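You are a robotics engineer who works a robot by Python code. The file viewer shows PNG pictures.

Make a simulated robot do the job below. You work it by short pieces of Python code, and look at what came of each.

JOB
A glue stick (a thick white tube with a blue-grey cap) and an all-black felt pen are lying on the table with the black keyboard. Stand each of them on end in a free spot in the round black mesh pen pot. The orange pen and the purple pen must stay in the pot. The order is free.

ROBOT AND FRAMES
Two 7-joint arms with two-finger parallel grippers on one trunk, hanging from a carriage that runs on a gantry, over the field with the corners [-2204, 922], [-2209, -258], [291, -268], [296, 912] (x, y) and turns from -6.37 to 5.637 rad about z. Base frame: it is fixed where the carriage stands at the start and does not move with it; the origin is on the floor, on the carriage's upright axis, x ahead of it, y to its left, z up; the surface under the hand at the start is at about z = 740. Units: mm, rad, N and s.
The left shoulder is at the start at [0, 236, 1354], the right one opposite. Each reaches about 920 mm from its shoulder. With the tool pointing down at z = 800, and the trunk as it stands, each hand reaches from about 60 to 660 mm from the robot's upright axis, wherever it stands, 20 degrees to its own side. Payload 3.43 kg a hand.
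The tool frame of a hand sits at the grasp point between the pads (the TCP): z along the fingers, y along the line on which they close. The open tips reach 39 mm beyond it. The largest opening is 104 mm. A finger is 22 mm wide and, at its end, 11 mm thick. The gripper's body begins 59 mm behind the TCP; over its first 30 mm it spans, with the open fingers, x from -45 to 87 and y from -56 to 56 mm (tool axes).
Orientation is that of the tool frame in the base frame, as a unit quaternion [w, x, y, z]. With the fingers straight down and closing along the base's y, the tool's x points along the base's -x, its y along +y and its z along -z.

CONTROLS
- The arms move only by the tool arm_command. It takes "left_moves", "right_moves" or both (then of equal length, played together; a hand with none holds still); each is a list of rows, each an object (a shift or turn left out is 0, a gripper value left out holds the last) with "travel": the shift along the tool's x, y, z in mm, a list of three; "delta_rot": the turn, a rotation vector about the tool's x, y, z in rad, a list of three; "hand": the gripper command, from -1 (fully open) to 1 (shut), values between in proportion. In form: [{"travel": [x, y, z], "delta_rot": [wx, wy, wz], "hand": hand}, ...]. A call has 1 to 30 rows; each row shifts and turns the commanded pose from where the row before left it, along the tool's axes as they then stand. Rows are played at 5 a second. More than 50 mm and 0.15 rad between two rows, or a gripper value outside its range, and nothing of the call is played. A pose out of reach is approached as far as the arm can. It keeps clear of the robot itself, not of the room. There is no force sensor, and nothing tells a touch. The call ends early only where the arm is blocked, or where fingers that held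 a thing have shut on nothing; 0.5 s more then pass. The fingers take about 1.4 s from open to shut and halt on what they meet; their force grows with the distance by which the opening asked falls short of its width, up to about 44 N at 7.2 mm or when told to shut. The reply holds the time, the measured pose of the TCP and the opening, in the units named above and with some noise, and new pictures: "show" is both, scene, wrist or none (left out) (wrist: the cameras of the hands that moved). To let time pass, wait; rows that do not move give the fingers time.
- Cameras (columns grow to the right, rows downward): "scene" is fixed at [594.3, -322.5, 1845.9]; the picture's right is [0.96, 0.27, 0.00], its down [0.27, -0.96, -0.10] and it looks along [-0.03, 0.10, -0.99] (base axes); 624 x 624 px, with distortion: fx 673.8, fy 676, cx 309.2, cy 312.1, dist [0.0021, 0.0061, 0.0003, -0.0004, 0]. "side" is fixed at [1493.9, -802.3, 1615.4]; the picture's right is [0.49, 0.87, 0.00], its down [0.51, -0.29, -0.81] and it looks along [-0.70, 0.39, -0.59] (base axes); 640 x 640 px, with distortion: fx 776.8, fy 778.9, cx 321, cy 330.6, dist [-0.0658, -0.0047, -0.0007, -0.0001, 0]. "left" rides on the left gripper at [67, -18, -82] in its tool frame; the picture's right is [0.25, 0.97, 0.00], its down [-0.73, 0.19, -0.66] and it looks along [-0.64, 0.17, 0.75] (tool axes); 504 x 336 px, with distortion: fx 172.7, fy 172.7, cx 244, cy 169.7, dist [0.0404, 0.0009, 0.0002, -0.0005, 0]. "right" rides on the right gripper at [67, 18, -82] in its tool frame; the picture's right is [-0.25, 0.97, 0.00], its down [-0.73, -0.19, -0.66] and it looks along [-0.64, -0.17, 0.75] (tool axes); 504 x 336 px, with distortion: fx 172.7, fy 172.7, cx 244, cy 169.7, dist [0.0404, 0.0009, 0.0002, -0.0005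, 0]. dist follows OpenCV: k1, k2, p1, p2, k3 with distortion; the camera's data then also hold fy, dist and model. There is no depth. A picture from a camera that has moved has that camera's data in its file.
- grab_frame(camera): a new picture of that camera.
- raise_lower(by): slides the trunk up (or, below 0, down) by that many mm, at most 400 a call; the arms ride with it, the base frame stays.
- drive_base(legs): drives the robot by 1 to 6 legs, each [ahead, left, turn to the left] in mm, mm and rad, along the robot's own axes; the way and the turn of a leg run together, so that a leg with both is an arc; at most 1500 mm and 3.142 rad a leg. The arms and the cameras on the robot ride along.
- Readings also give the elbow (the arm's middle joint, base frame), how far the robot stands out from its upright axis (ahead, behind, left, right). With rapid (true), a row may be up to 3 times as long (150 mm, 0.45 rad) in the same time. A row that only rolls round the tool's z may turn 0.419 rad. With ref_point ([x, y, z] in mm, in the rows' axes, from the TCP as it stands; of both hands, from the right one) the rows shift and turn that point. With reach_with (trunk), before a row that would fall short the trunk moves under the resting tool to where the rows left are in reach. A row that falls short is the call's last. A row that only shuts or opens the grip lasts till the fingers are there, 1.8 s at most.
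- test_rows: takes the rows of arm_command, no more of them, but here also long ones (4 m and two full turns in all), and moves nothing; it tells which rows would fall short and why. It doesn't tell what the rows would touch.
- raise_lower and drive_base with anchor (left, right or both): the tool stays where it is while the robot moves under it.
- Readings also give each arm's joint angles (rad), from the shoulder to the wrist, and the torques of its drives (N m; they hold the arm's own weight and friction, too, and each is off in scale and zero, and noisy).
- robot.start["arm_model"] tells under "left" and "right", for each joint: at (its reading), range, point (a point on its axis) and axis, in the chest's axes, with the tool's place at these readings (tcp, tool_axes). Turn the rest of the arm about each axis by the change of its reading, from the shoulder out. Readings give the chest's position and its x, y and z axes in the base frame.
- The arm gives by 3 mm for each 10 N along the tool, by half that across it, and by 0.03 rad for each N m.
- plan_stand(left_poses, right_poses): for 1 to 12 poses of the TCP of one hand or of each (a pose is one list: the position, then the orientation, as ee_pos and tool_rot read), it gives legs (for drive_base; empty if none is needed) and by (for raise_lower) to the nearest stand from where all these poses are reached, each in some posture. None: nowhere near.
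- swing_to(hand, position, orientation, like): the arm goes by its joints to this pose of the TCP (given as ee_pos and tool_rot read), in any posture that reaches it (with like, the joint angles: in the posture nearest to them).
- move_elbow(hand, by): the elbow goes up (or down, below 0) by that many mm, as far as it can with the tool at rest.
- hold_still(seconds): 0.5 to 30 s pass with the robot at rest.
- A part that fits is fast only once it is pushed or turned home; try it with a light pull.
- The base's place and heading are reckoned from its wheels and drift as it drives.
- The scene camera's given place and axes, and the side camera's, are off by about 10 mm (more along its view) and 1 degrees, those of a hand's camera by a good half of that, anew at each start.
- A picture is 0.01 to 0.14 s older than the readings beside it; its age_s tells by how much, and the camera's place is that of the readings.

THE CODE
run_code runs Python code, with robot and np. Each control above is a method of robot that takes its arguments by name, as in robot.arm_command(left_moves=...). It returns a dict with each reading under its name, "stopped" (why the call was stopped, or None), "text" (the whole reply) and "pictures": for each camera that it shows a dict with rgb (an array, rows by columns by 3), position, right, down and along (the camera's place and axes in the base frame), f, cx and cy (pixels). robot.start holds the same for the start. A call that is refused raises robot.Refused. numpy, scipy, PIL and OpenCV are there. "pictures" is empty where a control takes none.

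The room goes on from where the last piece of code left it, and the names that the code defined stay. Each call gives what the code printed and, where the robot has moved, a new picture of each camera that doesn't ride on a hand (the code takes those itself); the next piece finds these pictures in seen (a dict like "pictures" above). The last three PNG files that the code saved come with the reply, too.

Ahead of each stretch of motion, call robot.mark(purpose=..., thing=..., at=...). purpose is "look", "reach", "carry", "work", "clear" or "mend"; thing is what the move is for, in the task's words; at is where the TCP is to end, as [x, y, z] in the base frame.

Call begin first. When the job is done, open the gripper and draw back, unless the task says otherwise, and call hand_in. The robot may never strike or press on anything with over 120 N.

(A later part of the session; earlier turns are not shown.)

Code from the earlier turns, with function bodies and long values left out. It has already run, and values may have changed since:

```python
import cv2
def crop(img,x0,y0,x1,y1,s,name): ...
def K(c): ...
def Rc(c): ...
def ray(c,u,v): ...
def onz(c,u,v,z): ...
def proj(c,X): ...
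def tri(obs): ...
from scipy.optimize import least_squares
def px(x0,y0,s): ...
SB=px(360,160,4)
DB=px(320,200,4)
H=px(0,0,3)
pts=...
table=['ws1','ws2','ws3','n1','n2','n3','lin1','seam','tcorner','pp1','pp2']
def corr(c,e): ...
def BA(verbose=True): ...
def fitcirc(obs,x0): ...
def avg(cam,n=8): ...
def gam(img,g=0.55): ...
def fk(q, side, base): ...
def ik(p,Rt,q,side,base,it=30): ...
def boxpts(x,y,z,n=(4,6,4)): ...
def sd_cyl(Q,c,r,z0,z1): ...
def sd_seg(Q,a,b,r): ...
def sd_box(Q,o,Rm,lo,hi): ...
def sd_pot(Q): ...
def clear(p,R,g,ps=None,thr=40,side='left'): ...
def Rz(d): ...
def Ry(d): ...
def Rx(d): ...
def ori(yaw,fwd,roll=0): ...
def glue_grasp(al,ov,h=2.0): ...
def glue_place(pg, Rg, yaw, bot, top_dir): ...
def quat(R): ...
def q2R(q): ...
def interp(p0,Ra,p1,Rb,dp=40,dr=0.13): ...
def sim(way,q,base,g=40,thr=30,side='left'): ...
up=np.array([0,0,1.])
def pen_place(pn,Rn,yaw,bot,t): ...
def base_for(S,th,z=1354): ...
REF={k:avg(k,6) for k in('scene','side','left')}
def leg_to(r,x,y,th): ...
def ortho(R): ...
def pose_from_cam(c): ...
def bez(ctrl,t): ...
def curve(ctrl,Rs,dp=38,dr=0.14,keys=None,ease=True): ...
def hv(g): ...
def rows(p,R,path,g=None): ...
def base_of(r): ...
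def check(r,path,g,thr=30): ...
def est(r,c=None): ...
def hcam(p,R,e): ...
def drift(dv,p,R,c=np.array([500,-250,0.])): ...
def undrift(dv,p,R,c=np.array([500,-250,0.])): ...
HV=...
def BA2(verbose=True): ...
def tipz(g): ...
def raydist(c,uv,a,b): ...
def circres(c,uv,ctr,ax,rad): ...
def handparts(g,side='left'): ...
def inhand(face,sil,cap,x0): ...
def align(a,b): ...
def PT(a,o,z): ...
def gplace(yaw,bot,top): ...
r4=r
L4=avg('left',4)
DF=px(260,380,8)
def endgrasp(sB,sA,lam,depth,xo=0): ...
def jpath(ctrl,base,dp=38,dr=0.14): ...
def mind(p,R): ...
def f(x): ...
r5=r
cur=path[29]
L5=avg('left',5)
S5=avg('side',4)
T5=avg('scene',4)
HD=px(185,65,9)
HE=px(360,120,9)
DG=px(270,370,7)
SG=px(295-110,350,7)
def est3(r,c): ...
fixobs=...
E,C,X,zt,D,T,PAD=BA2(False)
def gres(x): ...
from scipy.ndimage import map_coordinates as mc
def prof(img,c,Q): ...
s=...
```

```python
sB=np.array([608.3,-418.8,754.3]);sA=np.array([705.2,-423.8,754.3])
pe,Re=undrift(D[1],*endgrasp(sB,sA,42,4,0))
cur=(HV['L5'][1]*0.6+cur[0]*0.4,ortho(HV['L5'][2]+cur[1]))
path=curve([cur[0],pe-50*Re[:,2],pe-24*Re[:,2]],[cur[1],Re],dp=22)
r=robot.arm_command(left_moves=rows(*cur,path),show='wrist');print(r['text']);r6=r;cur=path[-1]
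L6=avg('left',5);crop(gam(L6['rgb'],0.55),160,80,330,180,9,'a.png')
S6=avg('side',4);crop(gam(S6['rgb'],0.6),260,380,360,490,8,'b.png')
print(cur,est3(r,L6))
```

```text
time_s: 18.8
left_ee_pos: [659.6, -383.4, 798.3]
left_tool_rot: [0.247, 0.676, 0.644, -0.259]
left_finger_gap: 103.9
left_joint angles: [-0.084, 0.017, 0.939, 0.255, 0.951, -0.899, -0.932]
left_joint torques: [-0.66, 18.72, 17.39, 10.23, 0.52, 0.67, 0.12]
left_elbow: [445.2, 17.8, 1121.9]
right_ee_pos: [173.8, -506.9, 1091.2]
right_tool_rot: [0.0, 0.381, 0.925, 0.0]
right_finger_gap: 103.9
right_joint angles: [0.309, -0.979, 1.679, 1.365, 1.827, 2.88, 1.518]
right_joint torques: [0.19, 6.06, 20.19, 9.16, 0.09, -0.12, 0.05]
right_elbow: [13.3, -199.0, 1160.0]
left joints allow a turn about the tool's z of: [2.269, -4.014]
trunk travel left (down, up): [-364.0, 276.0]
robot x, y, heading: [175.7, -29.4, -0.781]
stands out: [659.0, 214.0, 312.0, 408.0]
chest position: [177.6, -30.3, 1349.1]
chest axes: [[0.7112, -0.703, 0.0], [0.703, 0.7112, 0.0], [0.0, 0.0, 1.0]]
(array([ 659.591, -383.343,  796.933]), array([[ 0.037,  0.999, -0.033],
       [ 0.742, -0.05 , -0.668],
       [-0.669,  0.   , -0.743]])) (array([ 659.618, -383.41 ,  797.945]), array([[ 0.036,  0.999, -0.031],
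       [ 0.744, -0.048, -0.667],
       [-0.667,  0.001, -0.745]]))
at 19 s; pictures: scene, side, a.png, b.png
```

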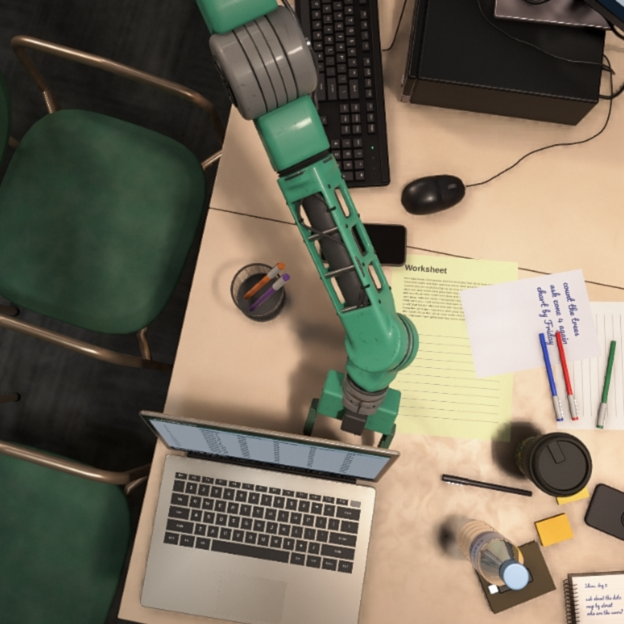

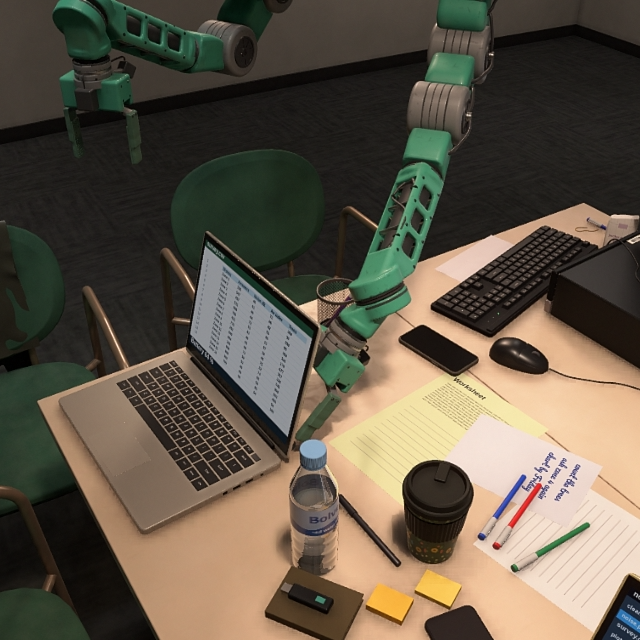

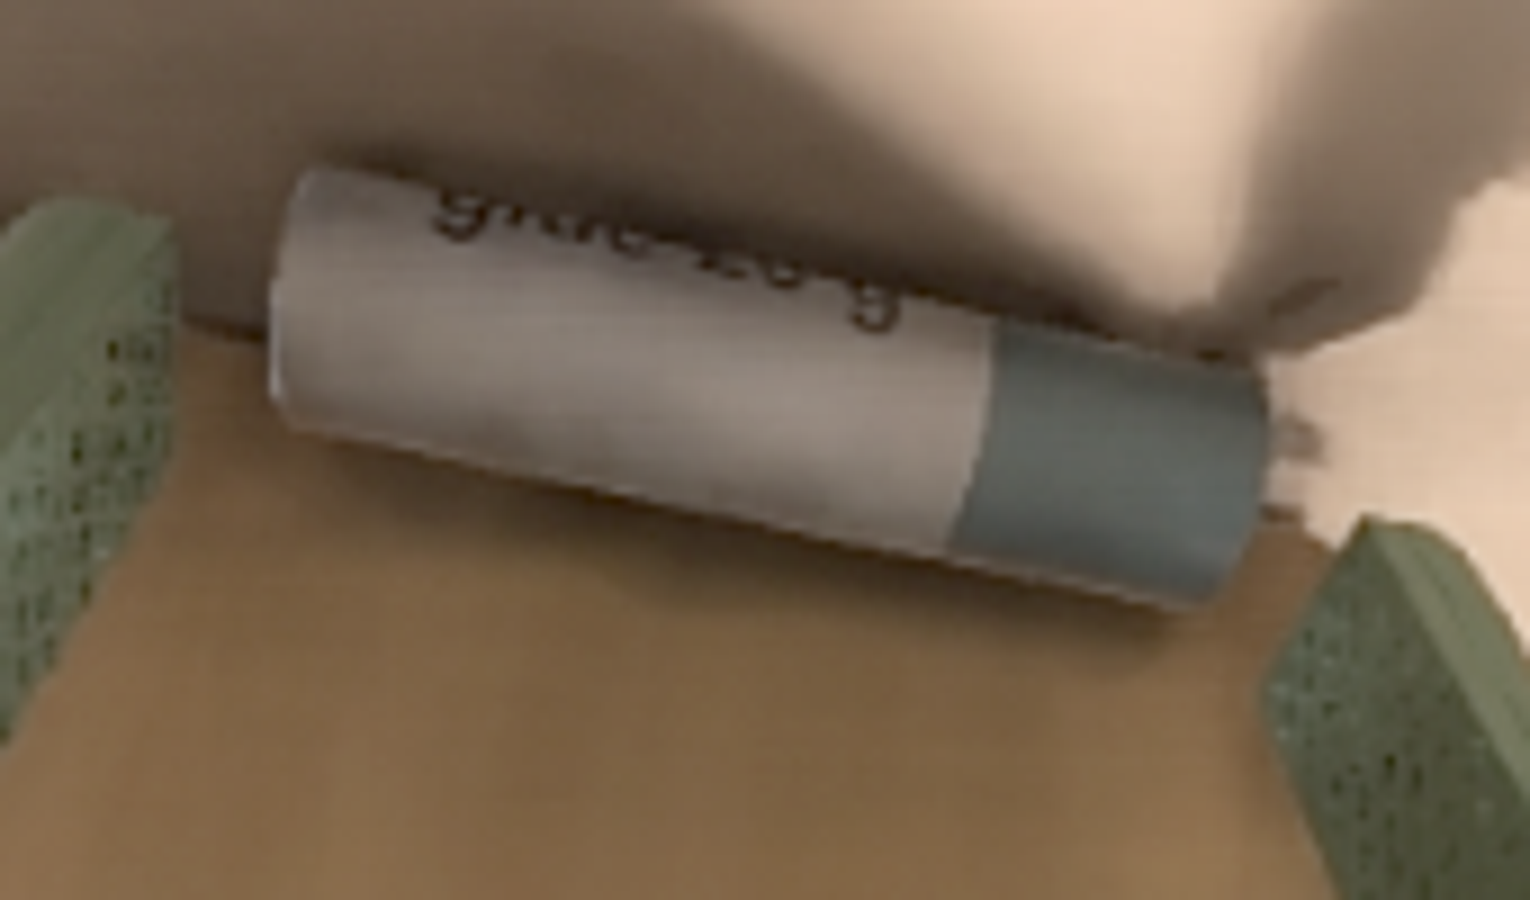

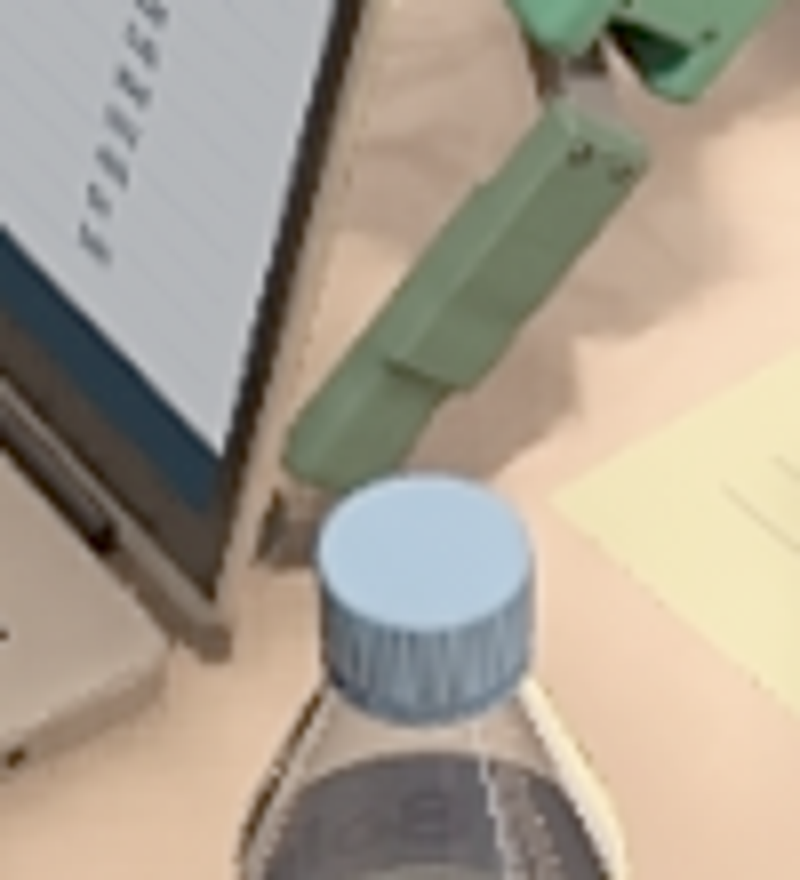

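```python
HF=px(160,80,9)
HV['L6']=(1,*est3(r6,L6));p6,R6=HV['L6'][1:]
c6=hcam(p6,R6,E['left'])
def lsq(f,x0,h):
    return least_squares(f,x0,x_scale=np.array(h)*10,jac=lambda x:np.array([(np.array(f(x+d))-np.array(f(x-d)))/(2*d.sum()) for d in np.diag(h)]).T)
def cylres(c,B,ax,L,g,sil,endB,endA):
    A=B+ax*L;r=[raydist(c,p,A,B)-g for p in sil]
    th=np.linspace(0,2*np.pi,720);e1=np.cross(ax,[0.3,0.2,0.9]);e1/=np.linalg.norm(e1);e2=np.cross(ax,e1)
    for ctr,ps in((B,endB),(A,endA)):
        uv=proj(c,ctr+(g-0.3)*(np.outer(np.cos(th),e1)+np.outer(np.sin(th),e2)))
        for p in ps: r.append(cv2.pointPolygonTest(uv.astype(np.float32),(float(p[0]),float(p[1])),True))
    return r
def f(x):
    ax=np.array([np.cos(x[3]),np.sin(x[3]),0])
    return cylres(c6,x[:3],ax,x[4],x[5],[HF(*p) for p in[(350,168),(650,240),(960,305),(1220,364),(310,430),(640,500),(940,556),(1170,606)]],[HF(*p) for p in[(299,185),(274,290),(271,380)]],[HF(*p) for p in[(1268,410),(1260,490),(1225,582)]])+[(x[4]-96.5)*2,(x[5]-12.3)*2]
s=lsq(f,[608,-418,754,-0.05,97,12.3],[.1,.1,.1,.001,.1,.1]);print(s.x,s.fun.round(1))
B_=s.x[:3];A_=B_+s.x[4]*np.array([np.cos(s.x[3]),np.sin(s.x[3]),0])
print(R6.T@(B_-p6),R6.T@(A_-p6),A_)
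```

```text
[ 607.632 -421.004  756.242    0.004   96.513   12.189] [-0.3 -0.4  0.2  0.1  0.2  0.2 -0.5 -0.2 -1.2  1.5 -0.3  0.2  0.1 -0.3
  0.  -0.2]
[ -2.024 -50.187  57.725] [ 1.738 46.199 54.503] [ 704.144 -420.642  756.242]
at 19 s; pictures: none, as the robot has not moved
```

```python
mv=[{'travel':[0,-1.8,5]},{'travel':[0,0,7]},{'travel':[0,0,6]},{'travel':[0,0,4.7]},{},{'hand':hv(92)},{}]
r=robot.arm_command(left_moves=mv,show='wrist');print(r['text']);r7=r
L7=avg('left',5);crop(gam(L7['rgb'],0.55),160,80,330,180,9,'a.png')
S7=avg('side',4);crop(gam(S7['rgb'],0.6),260,380,360,490,8,'b.png')
print(p6+R6@[0,-1.8,22.7],est3(r,L7))
```

```text
time_s: 25.3
left_ee_pos: [656.0, -398.3, 779.6]
left_tool_rot: [0.248, 0.676, 0.644, -0.258]
left_finger_gap: 97.8
left_joint angles: [-0.108, 0.134, 0.764, 0.283, 0.951, -0.853, -0.951]
left_joint torques: [0.08, 19.17, 17.23, 10.29, 0.57, 0.58, 0.19]
left_elbow: [453.6, 4.4, 1117.1]
right_ee_pos: [173.8, -506.9, 1091.1]
right_tool_rot: [0.0, 0.381, 0.925, 0.0]
right_finger_gap: 103.9
right_joint angles: [0.309, -0.979, 1.681, 1.363, 1.827, 2.88, 1.518]
right_joint torques: [-0.32, 6.65, 19.84, 9.75, 0.17, -0.16, 0.01]
right_elbow: [10.3, -196.1, 1158.2]
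left joints allow a turn about the tool's z of: [2.094, -4.014]
trunk travel left (down, up): [-364.0, 276.0]
robot x, y, heading: [175.7, -29.4, -0.781]
stands out: [665.0, 214.0, 314.0, 408.0]
chest position: [177.6, -30.3, 1349.1]
chest axes: [[0.7112, -0.703, 0.0], [0.703, 0.7112, 0.0], [0.0, 0.0, 1.0]]
[ 657.119 -398.455  781.035] (array([ 656.176, -398.108,  780.611]), array([[ 0.037,  0.999, -0.03 ],
       [ 0.744, -0.047, -0.666],
       [-0.667,  0.002, -0.745]]))
at 25 s; pictures: scene, side, a.png, b.png
```

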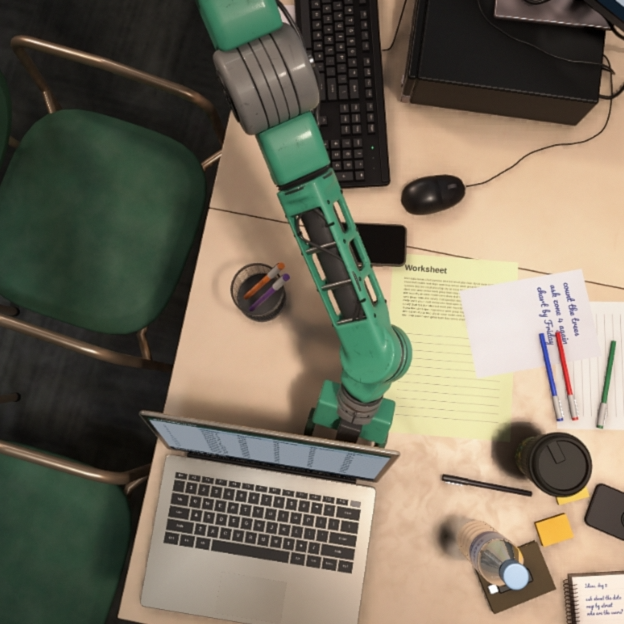

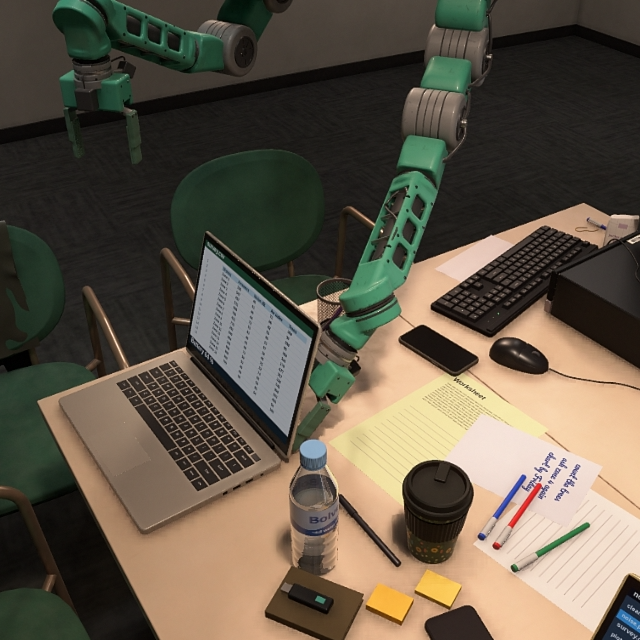

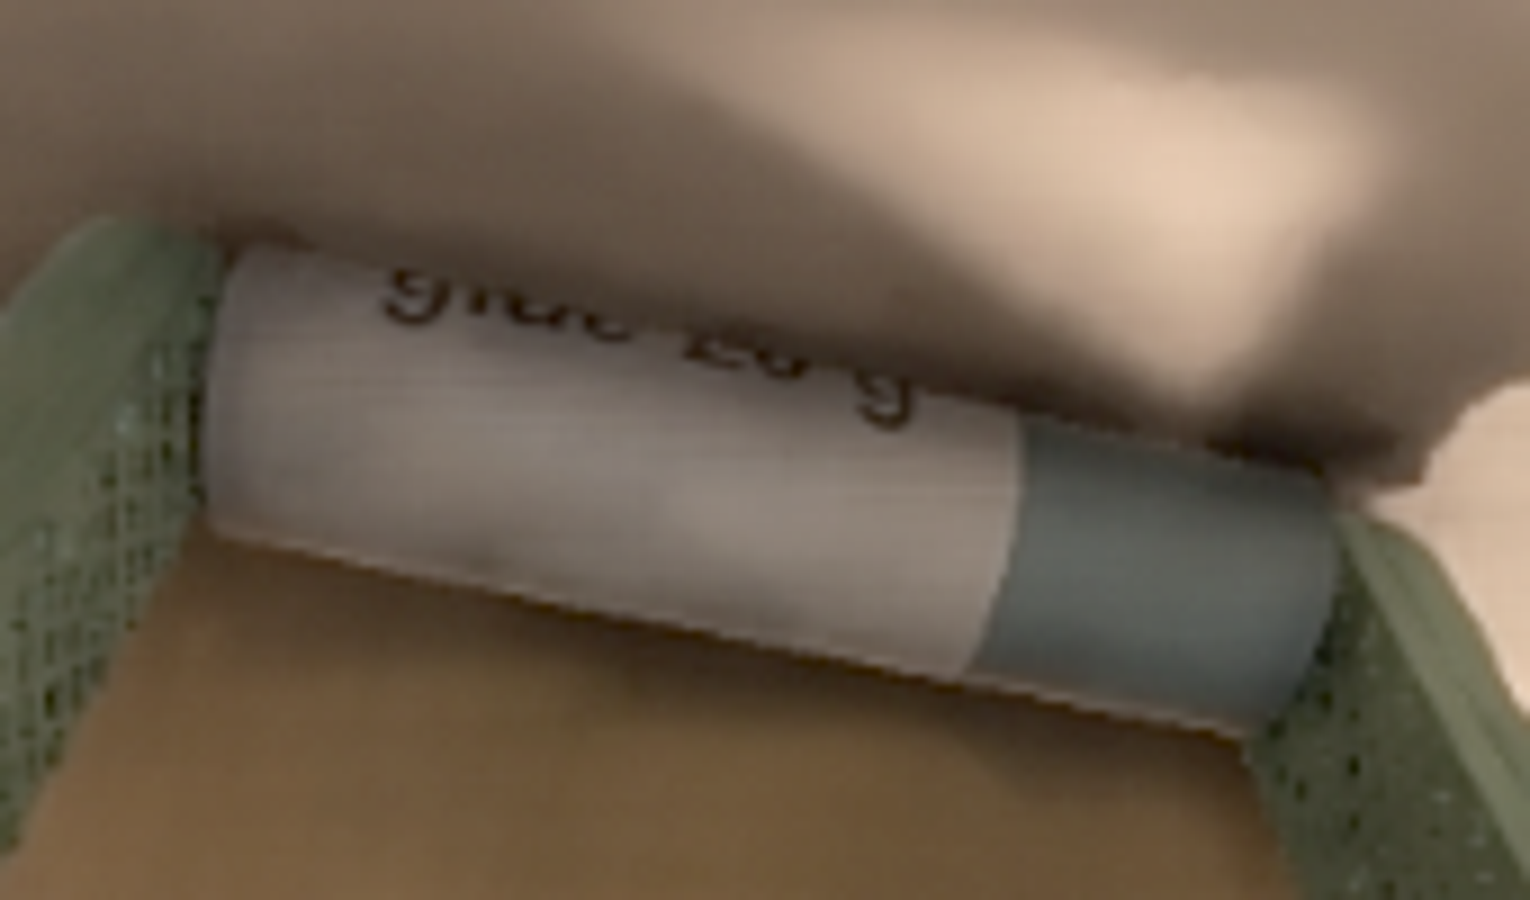

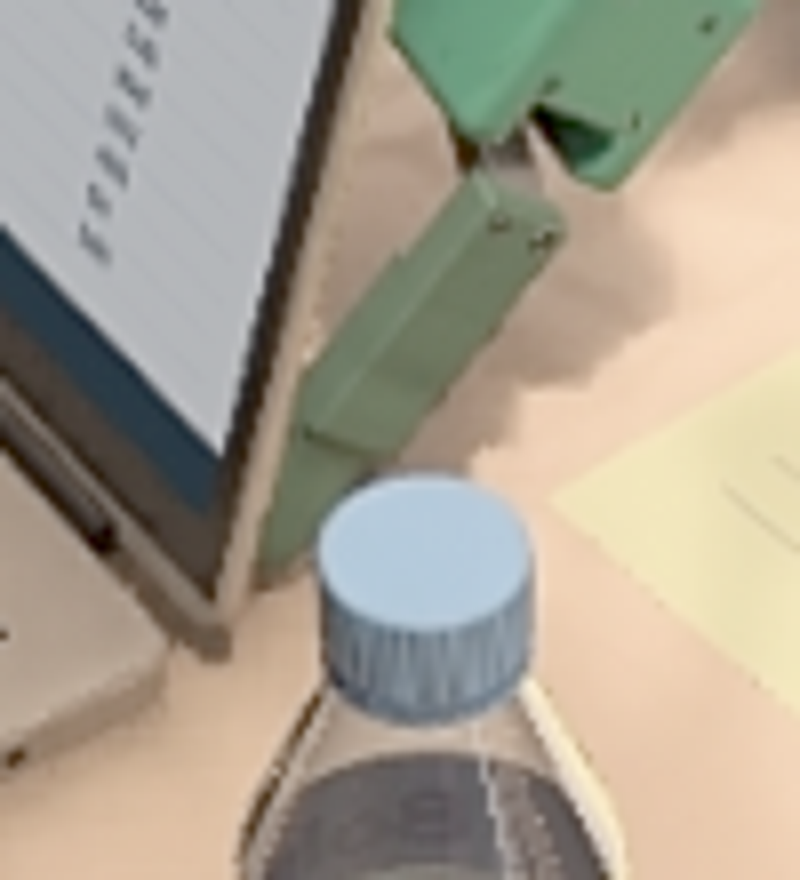

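```python
ct=hcam(np.zeros(3),np.eye(3),E['left'])
p7,R7=est3(r7,L7)
for Lf in(97.8,99.5):
    def f(x):
        ax=np.array([x[3],1,x[4]]);ax/=np.linalg.norm(ax)
        return cylres(ct,x[:3]-ax*Lf/2,ax,Lf,x[5],[HF(*p) for p in[(280,250),(640,322),(980,403),(1290,474),(250,537),(600,604),(950,672),(1220,730)]],[HF(*p) for p in[(230,272),(206,380),(205,490)]],[HF(*p) for p in[(1337,530),(1325,615),(1280,705)]])+[x[4]*30]
    s=lsq(f,[0,0,35,0,0,12.3],[.1,.1,.1,.001,.001,.1]);print(s.x,s.fun.round(1),p7+R7@s.x[:3],tipz(97.8))
print(np.abs(cv2.GaussianBlur(S7['rgb'].astype(float)-REF['side']['rgb'],(0,0),1))[380:540,50:250].max())
```

```text
[-0.651  0.404 36.873 -0.011  0.055 12.024] [-0.6  0.5  0.3  0.3  0.  -0.1  0.   0.6  1.3  1.9  1.  -0.3  0.3 -0.
  1.6] [ 655.464 -423.184  753.576] 37.516000000000005
[-0.937 -1.204 37.324  0.015  0.011 12.235] [-0.5  0.4  0.1 -0.2 -0.  -0.2 -0.2  0.3 -0.7  1.7 -1.  -0.2  0.1  0.1
  0.3] [ 653.834 -423.621  753.427] 37.516000000000005
33.71747855005201
at 25 s; pictures: none, as the robot has not moved
```

```python
T7=avg('scene',4)
def shift(a,b,x0,y0,x1,y1):
    g=lambda i:cv2.cvtColor(i[y0:y1,x0:x1],cv2.COLOR_RGB2GRAY).astype(np.float32)
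    return np.round(cv2.phaseCorrelate(g(a),g(b),cv2.createHanningWindow((x1-x0,y1-y0),cv2.CV_32F))[0],2)
print(shift(REF['scene']['rgb'],T7['rgb'],170,470,362,566),shift(REF['side']['rgb'],S7['rgb'],120,370,248,498),shift(REF['side']['rgb'],S7['rgb'],205,270,269,366))
print(REF['side']['rgb'][450:480,90:130].mean(),S7['rgb'][450:480,90:130].mean())
```

```text
[0.01 0.02] [ 0.   -0.01] [-0.02 -0.  ]
106.57555555555555 110.50166666666667
at 25 s; pictures: none, as the robot has not moved
```

```python
mv=[{'hand':-1},{'travel':[-0.2,0,3.6]},{'hand':hv(93)}]
r=robot.arm_command(left_moves=mv,show='wrist');print(r['text']);r8=r
L8=avg('left',5);crop(gam(L8['rgb'],0.55),160,80,330,180,9,'a.png')
p8,R8=est3(r8,L8);print(p8,R8.T@(p8-p7))
```

```text
time_s: 27.6
left_ee_pos: [656.4, -401.3, 777.6]
left_tool_rot: [0.247, 0.676, 0.644, -0.258]
left_finger_gap: 97.9
left_joint angles: [-0.112, 0.155, 0.742, 0.276, 0.951, -0.845, -0.958]
left_joint torques: [0.44, 19.22, 17.37, 10.26, 0.65, 0.58, 0.19]
left_elbow: [452.0, 2.6, 1116.5]
right_ee_pos: [173.8, -506.9, 1091.1]
right_tool_rot: [0.0, 0.381, 0.925, 0.0]
right_finger_gap: 103.9
right_joint angles: [0.309, -0.979, 1.681, 1.363, 1.827, 2.88, 1.518]
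right_joint torques: [0.11, 6.29, 20.1, 9.81, 0.05, -0.19, 0.04]
right_elbow: [10.3, -196.1, 1158.2]
left joints allow a turn about the tool's z of: [2.094, -4.014]
trunk travel left (down, up): [-364.0, 276.0]
robot x, y, heading: [175.7, -29.4, -0.781]
stands out: [666.0, 214.0, 314.0, 408.0]
chest position: [177.6, -30.3, 1349.1]
chest axes: [[0.7112, -0.703, 0.0], [0.703, 0.7112, 0.0], [0.0, 0.0, 1.0]]
[ 656.133 -400.896  777.335] [0.108 0.086 4.3  ]
at 28 s; pictures: scene, side, a.png
```

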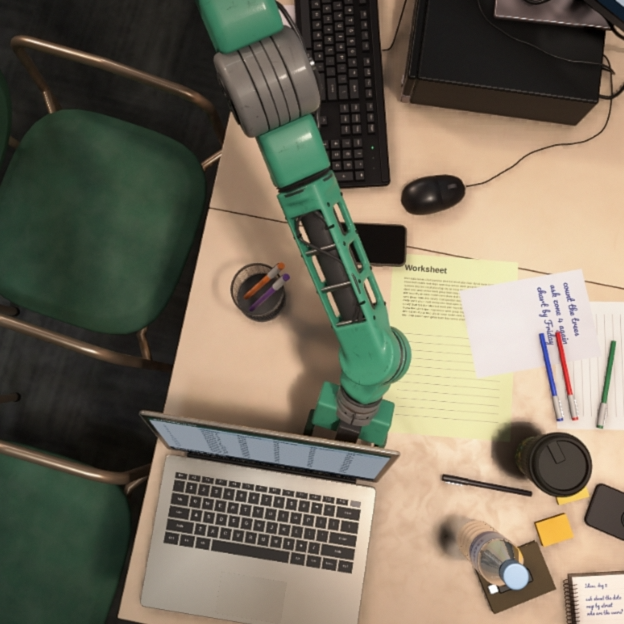

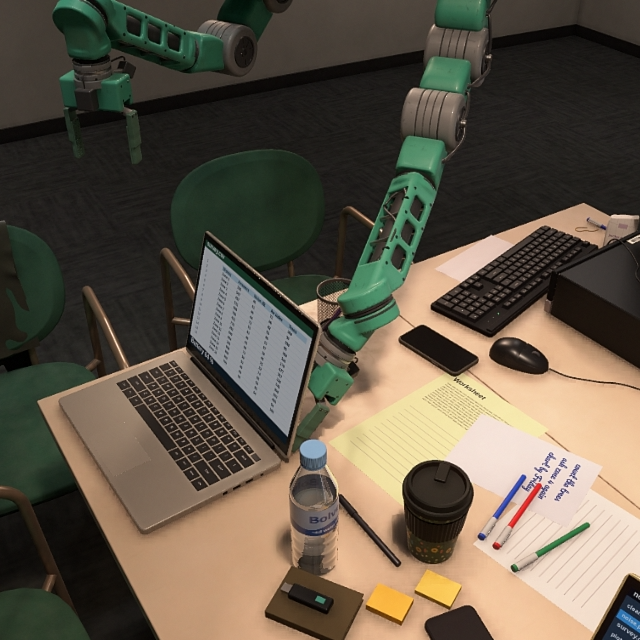

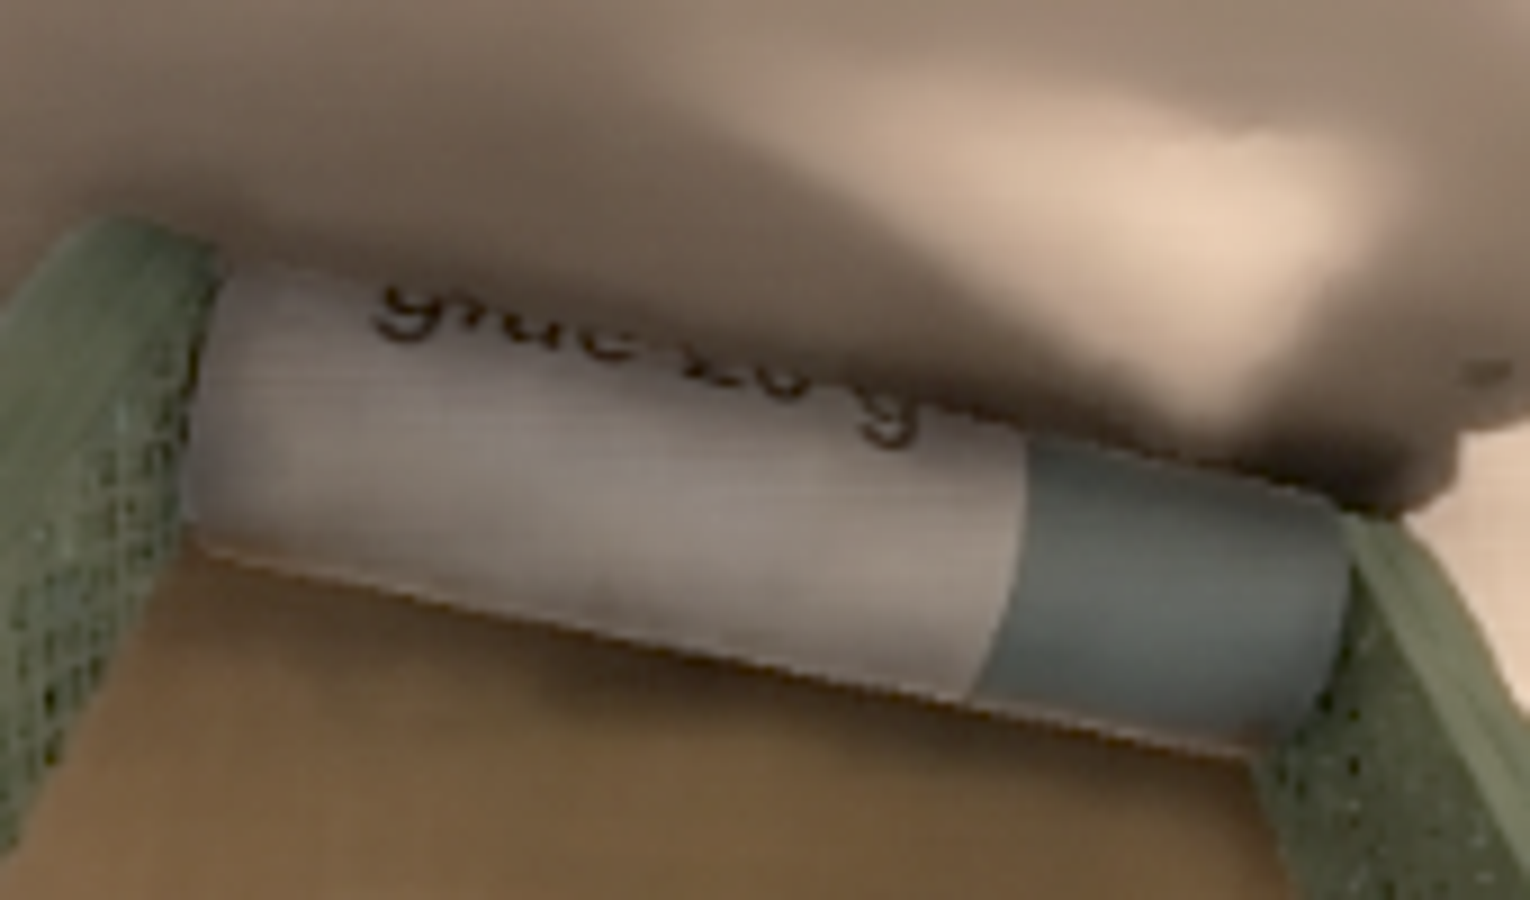

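```python
St=np.array([-0.8,0,33.5]);c0=p8+R8@St;print(c0)
c1=np.array([622,-275,c0[2]-0.5]);Rd=ori(-90-3,18)
pc=curve([c0,c0+[0,35,12],c1+[8,-30,12],c1],[R8,R8,Rd],keys=[0,0.25,1],dp=17)
pathD=[(c-R@St,R) for c,R in pc]
check(r8,pathD,98,25)
pd=pathD[-1][0]
Rg3=ori(-3,-8);pg3=np.array([622+49-20.5,-276.5,744.5])-Rg3[:,2]*tipz(25)
At=Rg3.T@(np.array([622-49,-272.4,753.5])-pg3);axt=Rg3.T@(Rz(-3)@[-1,0,0])
def gplace(yaw,bot,top):
    R=Rz(yaw+3)@Ry(-90)@Rg3;R=align(R@axt,-up)@R;R=align(up,top-bot)@R
    return bot-R@At,R
for yaw in(-10,-30):
    b=PT(0,23.5,775);pp_,Rp=gplace(yaw,b,b+up)
    q=sim([('down',(pd,Rd)),('up',(pd+[0,10,45],Rd)),('pre',(pg3+45*up,Rg3)),('g',(pg3,Rg3)),('lift',(pg3+100*up,Rg3)),('above',(pp_+85*up,Rp)),('place',(pp_,Rp))],np.array(r8['left_joint angles']),base_of(r8),30)
```

```text
[ 655.064 -423.81   752.908]
[ 656. -393.  780.] 0.0 [-0.1   0.11  0.78  0.29  0.95 -0.86 -0.95] {'fing-table': 4.5, 'fing-laptop': 6.1, 'box-laptop': 23.8}
[ 654. -378.  783.] 0.0 [-0.09  0.02  0.86  0.33  0.95 -0.89 -0.94] {'fing-table': 7.4, 'fing-laptop': 19.7}
[ 651. -363.  785.] 0.0 [-0.07 -0.06  0.93  0.36  0.94 -0.92 -0.91] {'fing-table': 9.3}
[ 648. -349.  787.] 0.0 [-0.07 -0.13  1.    0.37  0.88 -0.97 -0.84] {'fing-table': 10.7}
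[ 645. -336.  788.] 0.0 [-0.07 -0.19  1.06  0.38  0.83 -1.01 -0.78] {'fing-table': 11.6}
[ 641. -322.  789.] 0.0 [-0.07 -0.24  1.12  0.39  0.78 -1.05 -0.73] {'fing-table': 11.9}
[ 637. -309.  790.] 0.0 [-0.07 -0.29  1.17  0.4   0.74 -1.1  -0.68] {'fing-table': 11.7}
[ 633. -295.  789.] 0.0 [-0.07 -0.34  1.21  0.41  0.7  -1.14 -0.63] {'fing-table': 10.9}
[ 629. -282.  788.] 0.0 [-0.08 -0.37  1.25  0.41  0.66 -1.18 -0.58] {'fing-table': 9.5}
[ 625. -270.  786.] 0.0 [-0.08 -0.4   1.28  0.41  0.62 -1.23 -0.53] {'fing-table': 7.0}
[ 623. -264.  784.] 0.0 [-0.09 -0.4   1.29  0.4   0.59 -1.26 -0.5 ] {'fing-table': 5.0}
   down 0.0 [-0.09 -0.4   1.32  0.36  0.59 -1.25 -0.5 ] elb [ 400.   70. 1132.] {'fing-table': 12.0}
   up 0.0 [-0.08 -0.54  1.48  0.43  0.62 -1.36 -0.46] elb [ 389.   85. 1145.] {}
   pre 0.0 [-0.11  0.14  1.1   0.03  0.6  -1.64  1.3 ] elb [ 463.   -8. 1172.] {}
   g 0.0 [-0.11  0.25  0.88  0.04  0.55 -1.52  1.24] elb [ 472.  -20. 1159.] {'fing-table': 2.1}
   lift 0.0 [-0.11  0.05  1.3   0.03  0.66 -1.78  1.37] elb [ 454.    3. 1188.] {'fing-table': 27.1}
   above 0.1 [-1.04 -0.89  1.47  0.65 -0.73 -2.01  2.59] elb [ 345.  143. 1132.] {}
   place 0.0 [-1.04 -0.62  1.23  0.44 -0.74 -1.96  2.75] elb [ 336.  109. 1106.] {'fing-orange': 13.3, 'fing-purple': 0.6, 'fing-pot': 3.1, 'box-pot': 17.6}
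   down 0.0 [-0.09 -0.4   1.32  0.36  0.59 -1.25 -0.5 ] elb [ 400.   70. 1132.] {'fing-table': 12.0}
   up 0.0 [-0.08 -0.54  1.48  0.43  0.62 -1.36 -0.46] elb [ 389.   85. 1145.] {}
   pre 0.0 [-0.11  0.14  1.1   0.03  0.6  -1.64  1.3 ] elb [ 463.   -8. 1172.] {}
   g 0.0 [-0.11  0.25  0.88  0.04  0.55 -1.52  1.24] elb [ 472.  -20. 1159.] {'fing-table': 2.1}
   lift 0.0 [-0.11  0.05  1.3   0.03  0.66 -1.78  1.37] elb [ 454.    3. 1188.] {'fing-table': 27.1}
   above 0.1 [-1.02 -1.12  1.24  1.14 -1.05 -1.55  2.31] elb [ 364.  224. 1122.] {}
   place 0.0 [-1.02 -0.88  1.08  0.89 -1.11 -1.54  2.49] elb [ 357.  193. 1095.] {'fing-orange': 7.0, 'fing-purple': 2.2, 'fing-pot': 3.1, 'box-pot': 13.4}
at 28 s; pictures: none, as the robot has not moved
```

```python
robot.mark(purpose='mend',thing='glue stick',at=pd.round(1).tolist())
r=robot.arm_command(left_moves=rows(p8,R8,pathD),show='wrist');print(r['text']);r9=r;cur=pathD[-1]
L9=avg('left',4);crop(gam(L9['rgb'],0.55),160,80,330,180,9,'a.png')
S9=avg('side',4);crop(gam(S9['rgb'],0.6),300,330,400,430,8,'b.png')
print(cur,est3(r,L9))
```

```text
time_s: 30.2
left_ee_pos: [624.6, -264.9, 785.6]
left_tool_rot: [0.109, 0.713, 0.682, -0.118]
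left_finger_gap: 97.9
left_joint angles: [-0.084, -0.398, 1.271, 0.431, 0.607, -1.274, -0.49]
left_joint torques: [0.24, 11.62, 14.91, 8.39, -0.33, 0.11, 0.07]
left_elbow: [398.8, 74.8, 1121.9]
right_ee_pos: [174.0, -507.1, 1091.2]
right_tool_rot: [0.0, 0.381, 0.925, 0.0]
right_finger_gap: 103.9
right_joint angles: [0.309, -0.979, 1.679, 1.365, 1.829, 2.88, 1.518]
right_joint torques: [-0.16, 6.65, 19.24, 10.01, 0.14, -0.18, 0.03]
right_elbow: [10.3, -196.1, 1158.2]
left joints allow a turn about the tool's z of: [2.618, -3.491]
trunk travel left (down, up): [-364.0, 276.0]
robot x, y, heading: [175.7, -29.5, -0.781]
stands out: [541.0, 213.0, 313.0, 408.0]
chest position: [177.8, -30.5, 1349.2]
chest axes: [[0.7112, -0.703, 0.0002], [0.703, 0.7112, 0.0], [-0.0002, 0.0002, 1.0]]
(array([ 622.582, -263.902,  784.021]), array([[ 0.05 ,  0.999, -0.016],
       [ 0.95 , -0.052, -0.309],
       [-0.309,  0.   , -0.951]])) (array([ 624.709, -264.875,  785.921]), array([[ 0.04 ,  0.999, -0.019],
       [ 0.948, -0.044, -0.316],
       [-0.317, -0.006, -0.948]]))
at 30 s; pictures: scene, side, a.png, b.png
```

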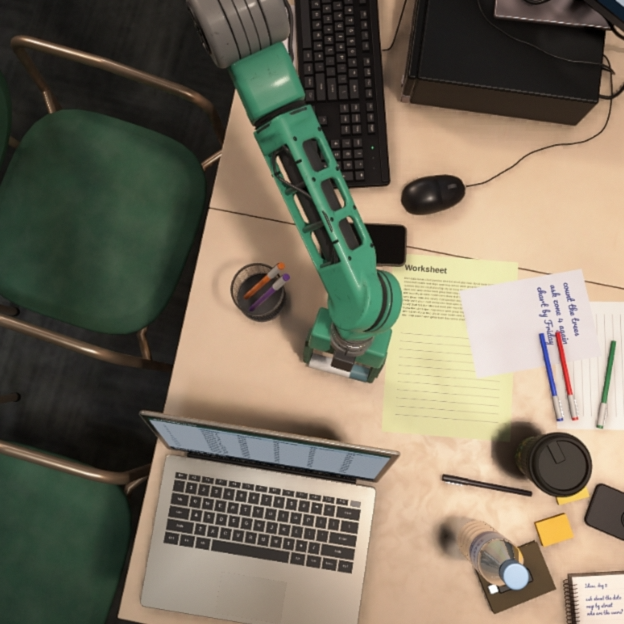

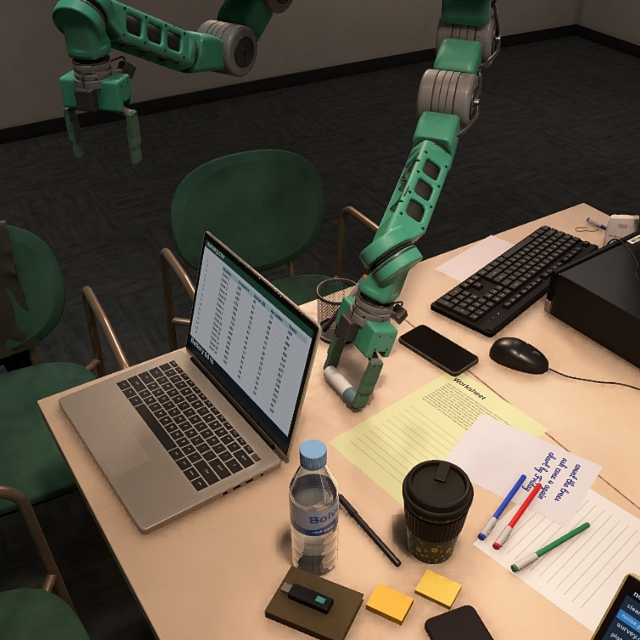

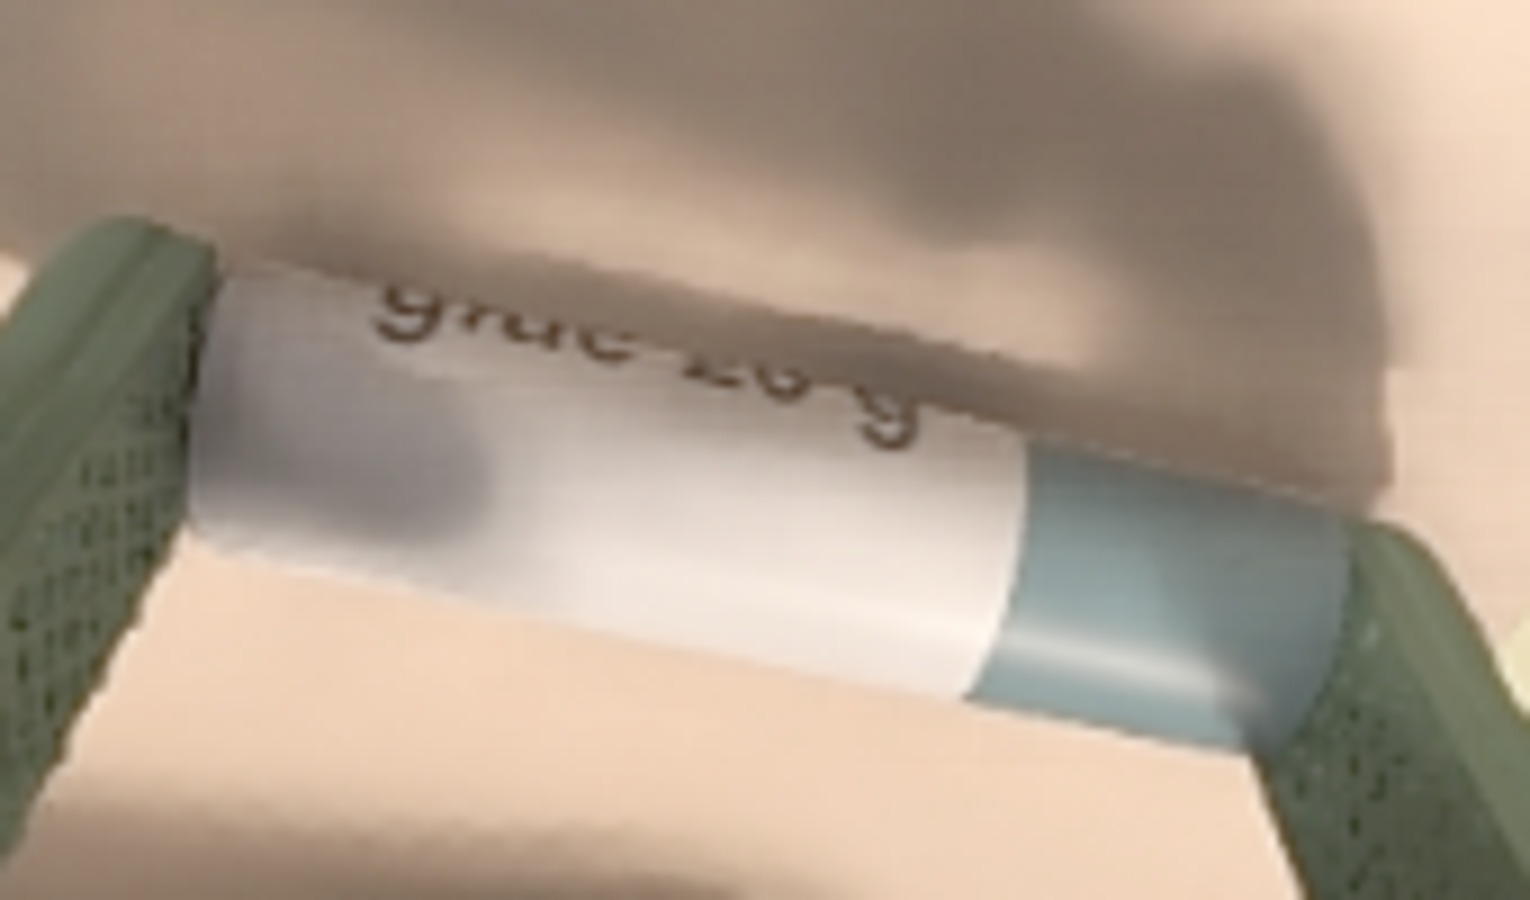

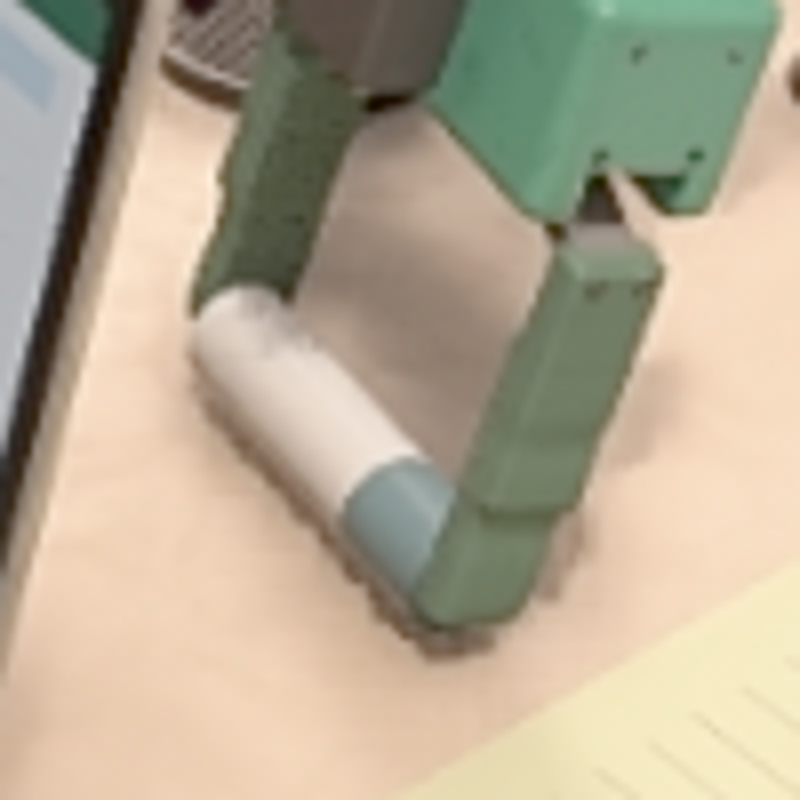

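```python
p9,R9=est3(r9,L9);cs=p9+R9@St;ax=R9[:,1]*[1,1,0];ax/=np.linalg.norm(ax);yaw=np.degrees(np.arctan2(ax[1],ax[0]));print(cs,yaw)
Rg3=ori(yaw,-8);tp=cs+ax*(49-21);tp[2]=745.5;pg3=tp-Rg3[:,2]*tipz(25)
pa=cur[0]+0.75*(p9-cur[0]);pb=pa+[0,3,22]
path=[(pa,cur[1]),(pa,cur[1]),(pb,cur[1])]+curve([pb,pb+[0,0,30],pg3+[0,0,70],pg3+[0,0,42]],[cur[1],Rg3])
check(r9,path,104,25)
mv=rows(*cur,path,[93,104,104,104]+[42]*(len(path)-4));mv[1]={'hand':-1}
robot.mark(purpose='mend',thing='glue stick',at=pg3.round(1).tolist())
r=robot.arm_command(left_moves=mv,show='wrist');print(r['text']);r10=r;cur=path[-1]
L10=avg('left',4);crop(gam(L10['rgb'],0.7),150,0,340,180,7,'a.png')
T10=avg('scene',4);S10=avg('side',4)
print(cur,est3(r,L10))
```

```text
[ 624.027 -276.236  754.403] -2.5447576211829515
[ 624. -265.  785.] 0.0 [-0.09 -0.39  1.27  0.43  0.6  -1.28 -0.49] {'fing-table': 5.4}
[ 624. -265.  785.] 0.0 [-0.09 -0.39  1.27  0.43  0.6  -1.28 -0.49] {'fing-table': 5.4}
[ 624. -262.  807.] 0.0 [-0.08 -0.45  1.34  0.46  0.61 -1.33 -0.46] {}
[ 624. -262.  811.] 0.0 [-0.09 -0.45  1.36  0.45  0.6  -1.35 -0.37] {}
[ 626. -262.  818.] 0.0 [-0.1  -0.45  1.38  0.43  0.57 -1.38 -0.2 ] {}
[ 628. -263.  823.] 0.0 [-0.11 -0.42  1.4   0.4   0.56 -1.41 -0.04] {}
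[ 631. -265.  827.] 0.0 [-0.12 -0.39  1.4   0.36  0.54 -1.44  0.12] {}
[ 634. -267.  829.] 0.0 [-0.12 -0.34  1.4   0.31  0.54 -1.47  0.28] {}
[ 638. -269.  831.] 0.0 [-0.12 -0.28  1.39  0.27  0.53 -1.5   0.42] {}
[ 642. -271.  831.] 0.0 [-0.12 -0.22  1.36  0.22  0.53 -1.53  0.57] {}
[ 646. -273.  830.] 0.0 [-0.12 -0.15  1.33  0.17  0.54 -1.55  0.71] {}
[ 649. -274.  828.] 0.0 [-0.12 -0.08  1.29  0.12  0.55 -1.57  0.85] {}
[ 652. -276.  825.] 0.0 [-0.12 -0.01  1.25  0.07  0.55 -1.59  0.98] {}
[ 654. -277.  820.] 0.0 [-0.11  0.06  1.19  0.03  0.57 -1.6   1.11] {}
[ 655. -278.  815.] 0.0 [-0.11  0.13  1.12  0.03  0.58 -1.62  1.24] {}
[ 655. -278.  811.] 0.0 [-0.1   0.15  1.08  0.03  0.59 -1.63  1.3 ] {}
time_s: 34.0
left_ee_pos: [656.2, -277.6, 810.0]
left_tool_rot: [-0.071, 0.022, 0.997, 0.001]
left_finger_gap: 41.9
left_joint angles: [-0.103, 0.12, 0.942, 0.29, 0.641, -1.742, 1.358]
left_joint torques: [0.67, 19.07, 17.28, 9.84, 0.32, 0.18, 0.21]
left_elbow: [457.7, 0.4, 1140.7]
right_ee_pos: [173.9, -507.2, 1091.3]
right_tool_rot: [0.0, 0.381, 0.925, 0.0]
right_finger_gap: 103.9
right_joint angles: [0.309, -0.979, 1.679, 1.365, 1.827, 2.88, 1.518]
right_joint torques: [-0.07, 6.94, 20.35, 9.14, 0.1, -0.08, 0.0]
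right_elbow: [10.9, -199.3, 1157.0]
left joints allow a turn about the tool's z of: [4.363, -1.571]
trunk travel left (down, up): [-364.0, 276.0]
robot x, y, heading: [175.7, -29.4, -0.781]
stands out: [599.0, 213.0, 314.0, 408.0]
chest position: [177.7, -30.5, 1349.2]
chest axes: [[0.7112, -0.703, 0.0002], [0.703, 0.7112, -0.0001], [-0.0001, 0.0002, 1.0]]
(array([ 655.343, -277.628,  811.314]), array([[-0.989,  0.044, -0.139],
       [ 0.044,  0.999,  0.006],
       [ 0.139,  0.   , -0.99 ]])) (array([ 655.635, -277.536,  811.457]), array([[-0.989,  0.043, -0.141],
       [ 0.043,  0.999,  0.007],
       [ 0.141,  0.001, -0.99 ]]))
at 34 s; pictures: scene, side, a.png
```

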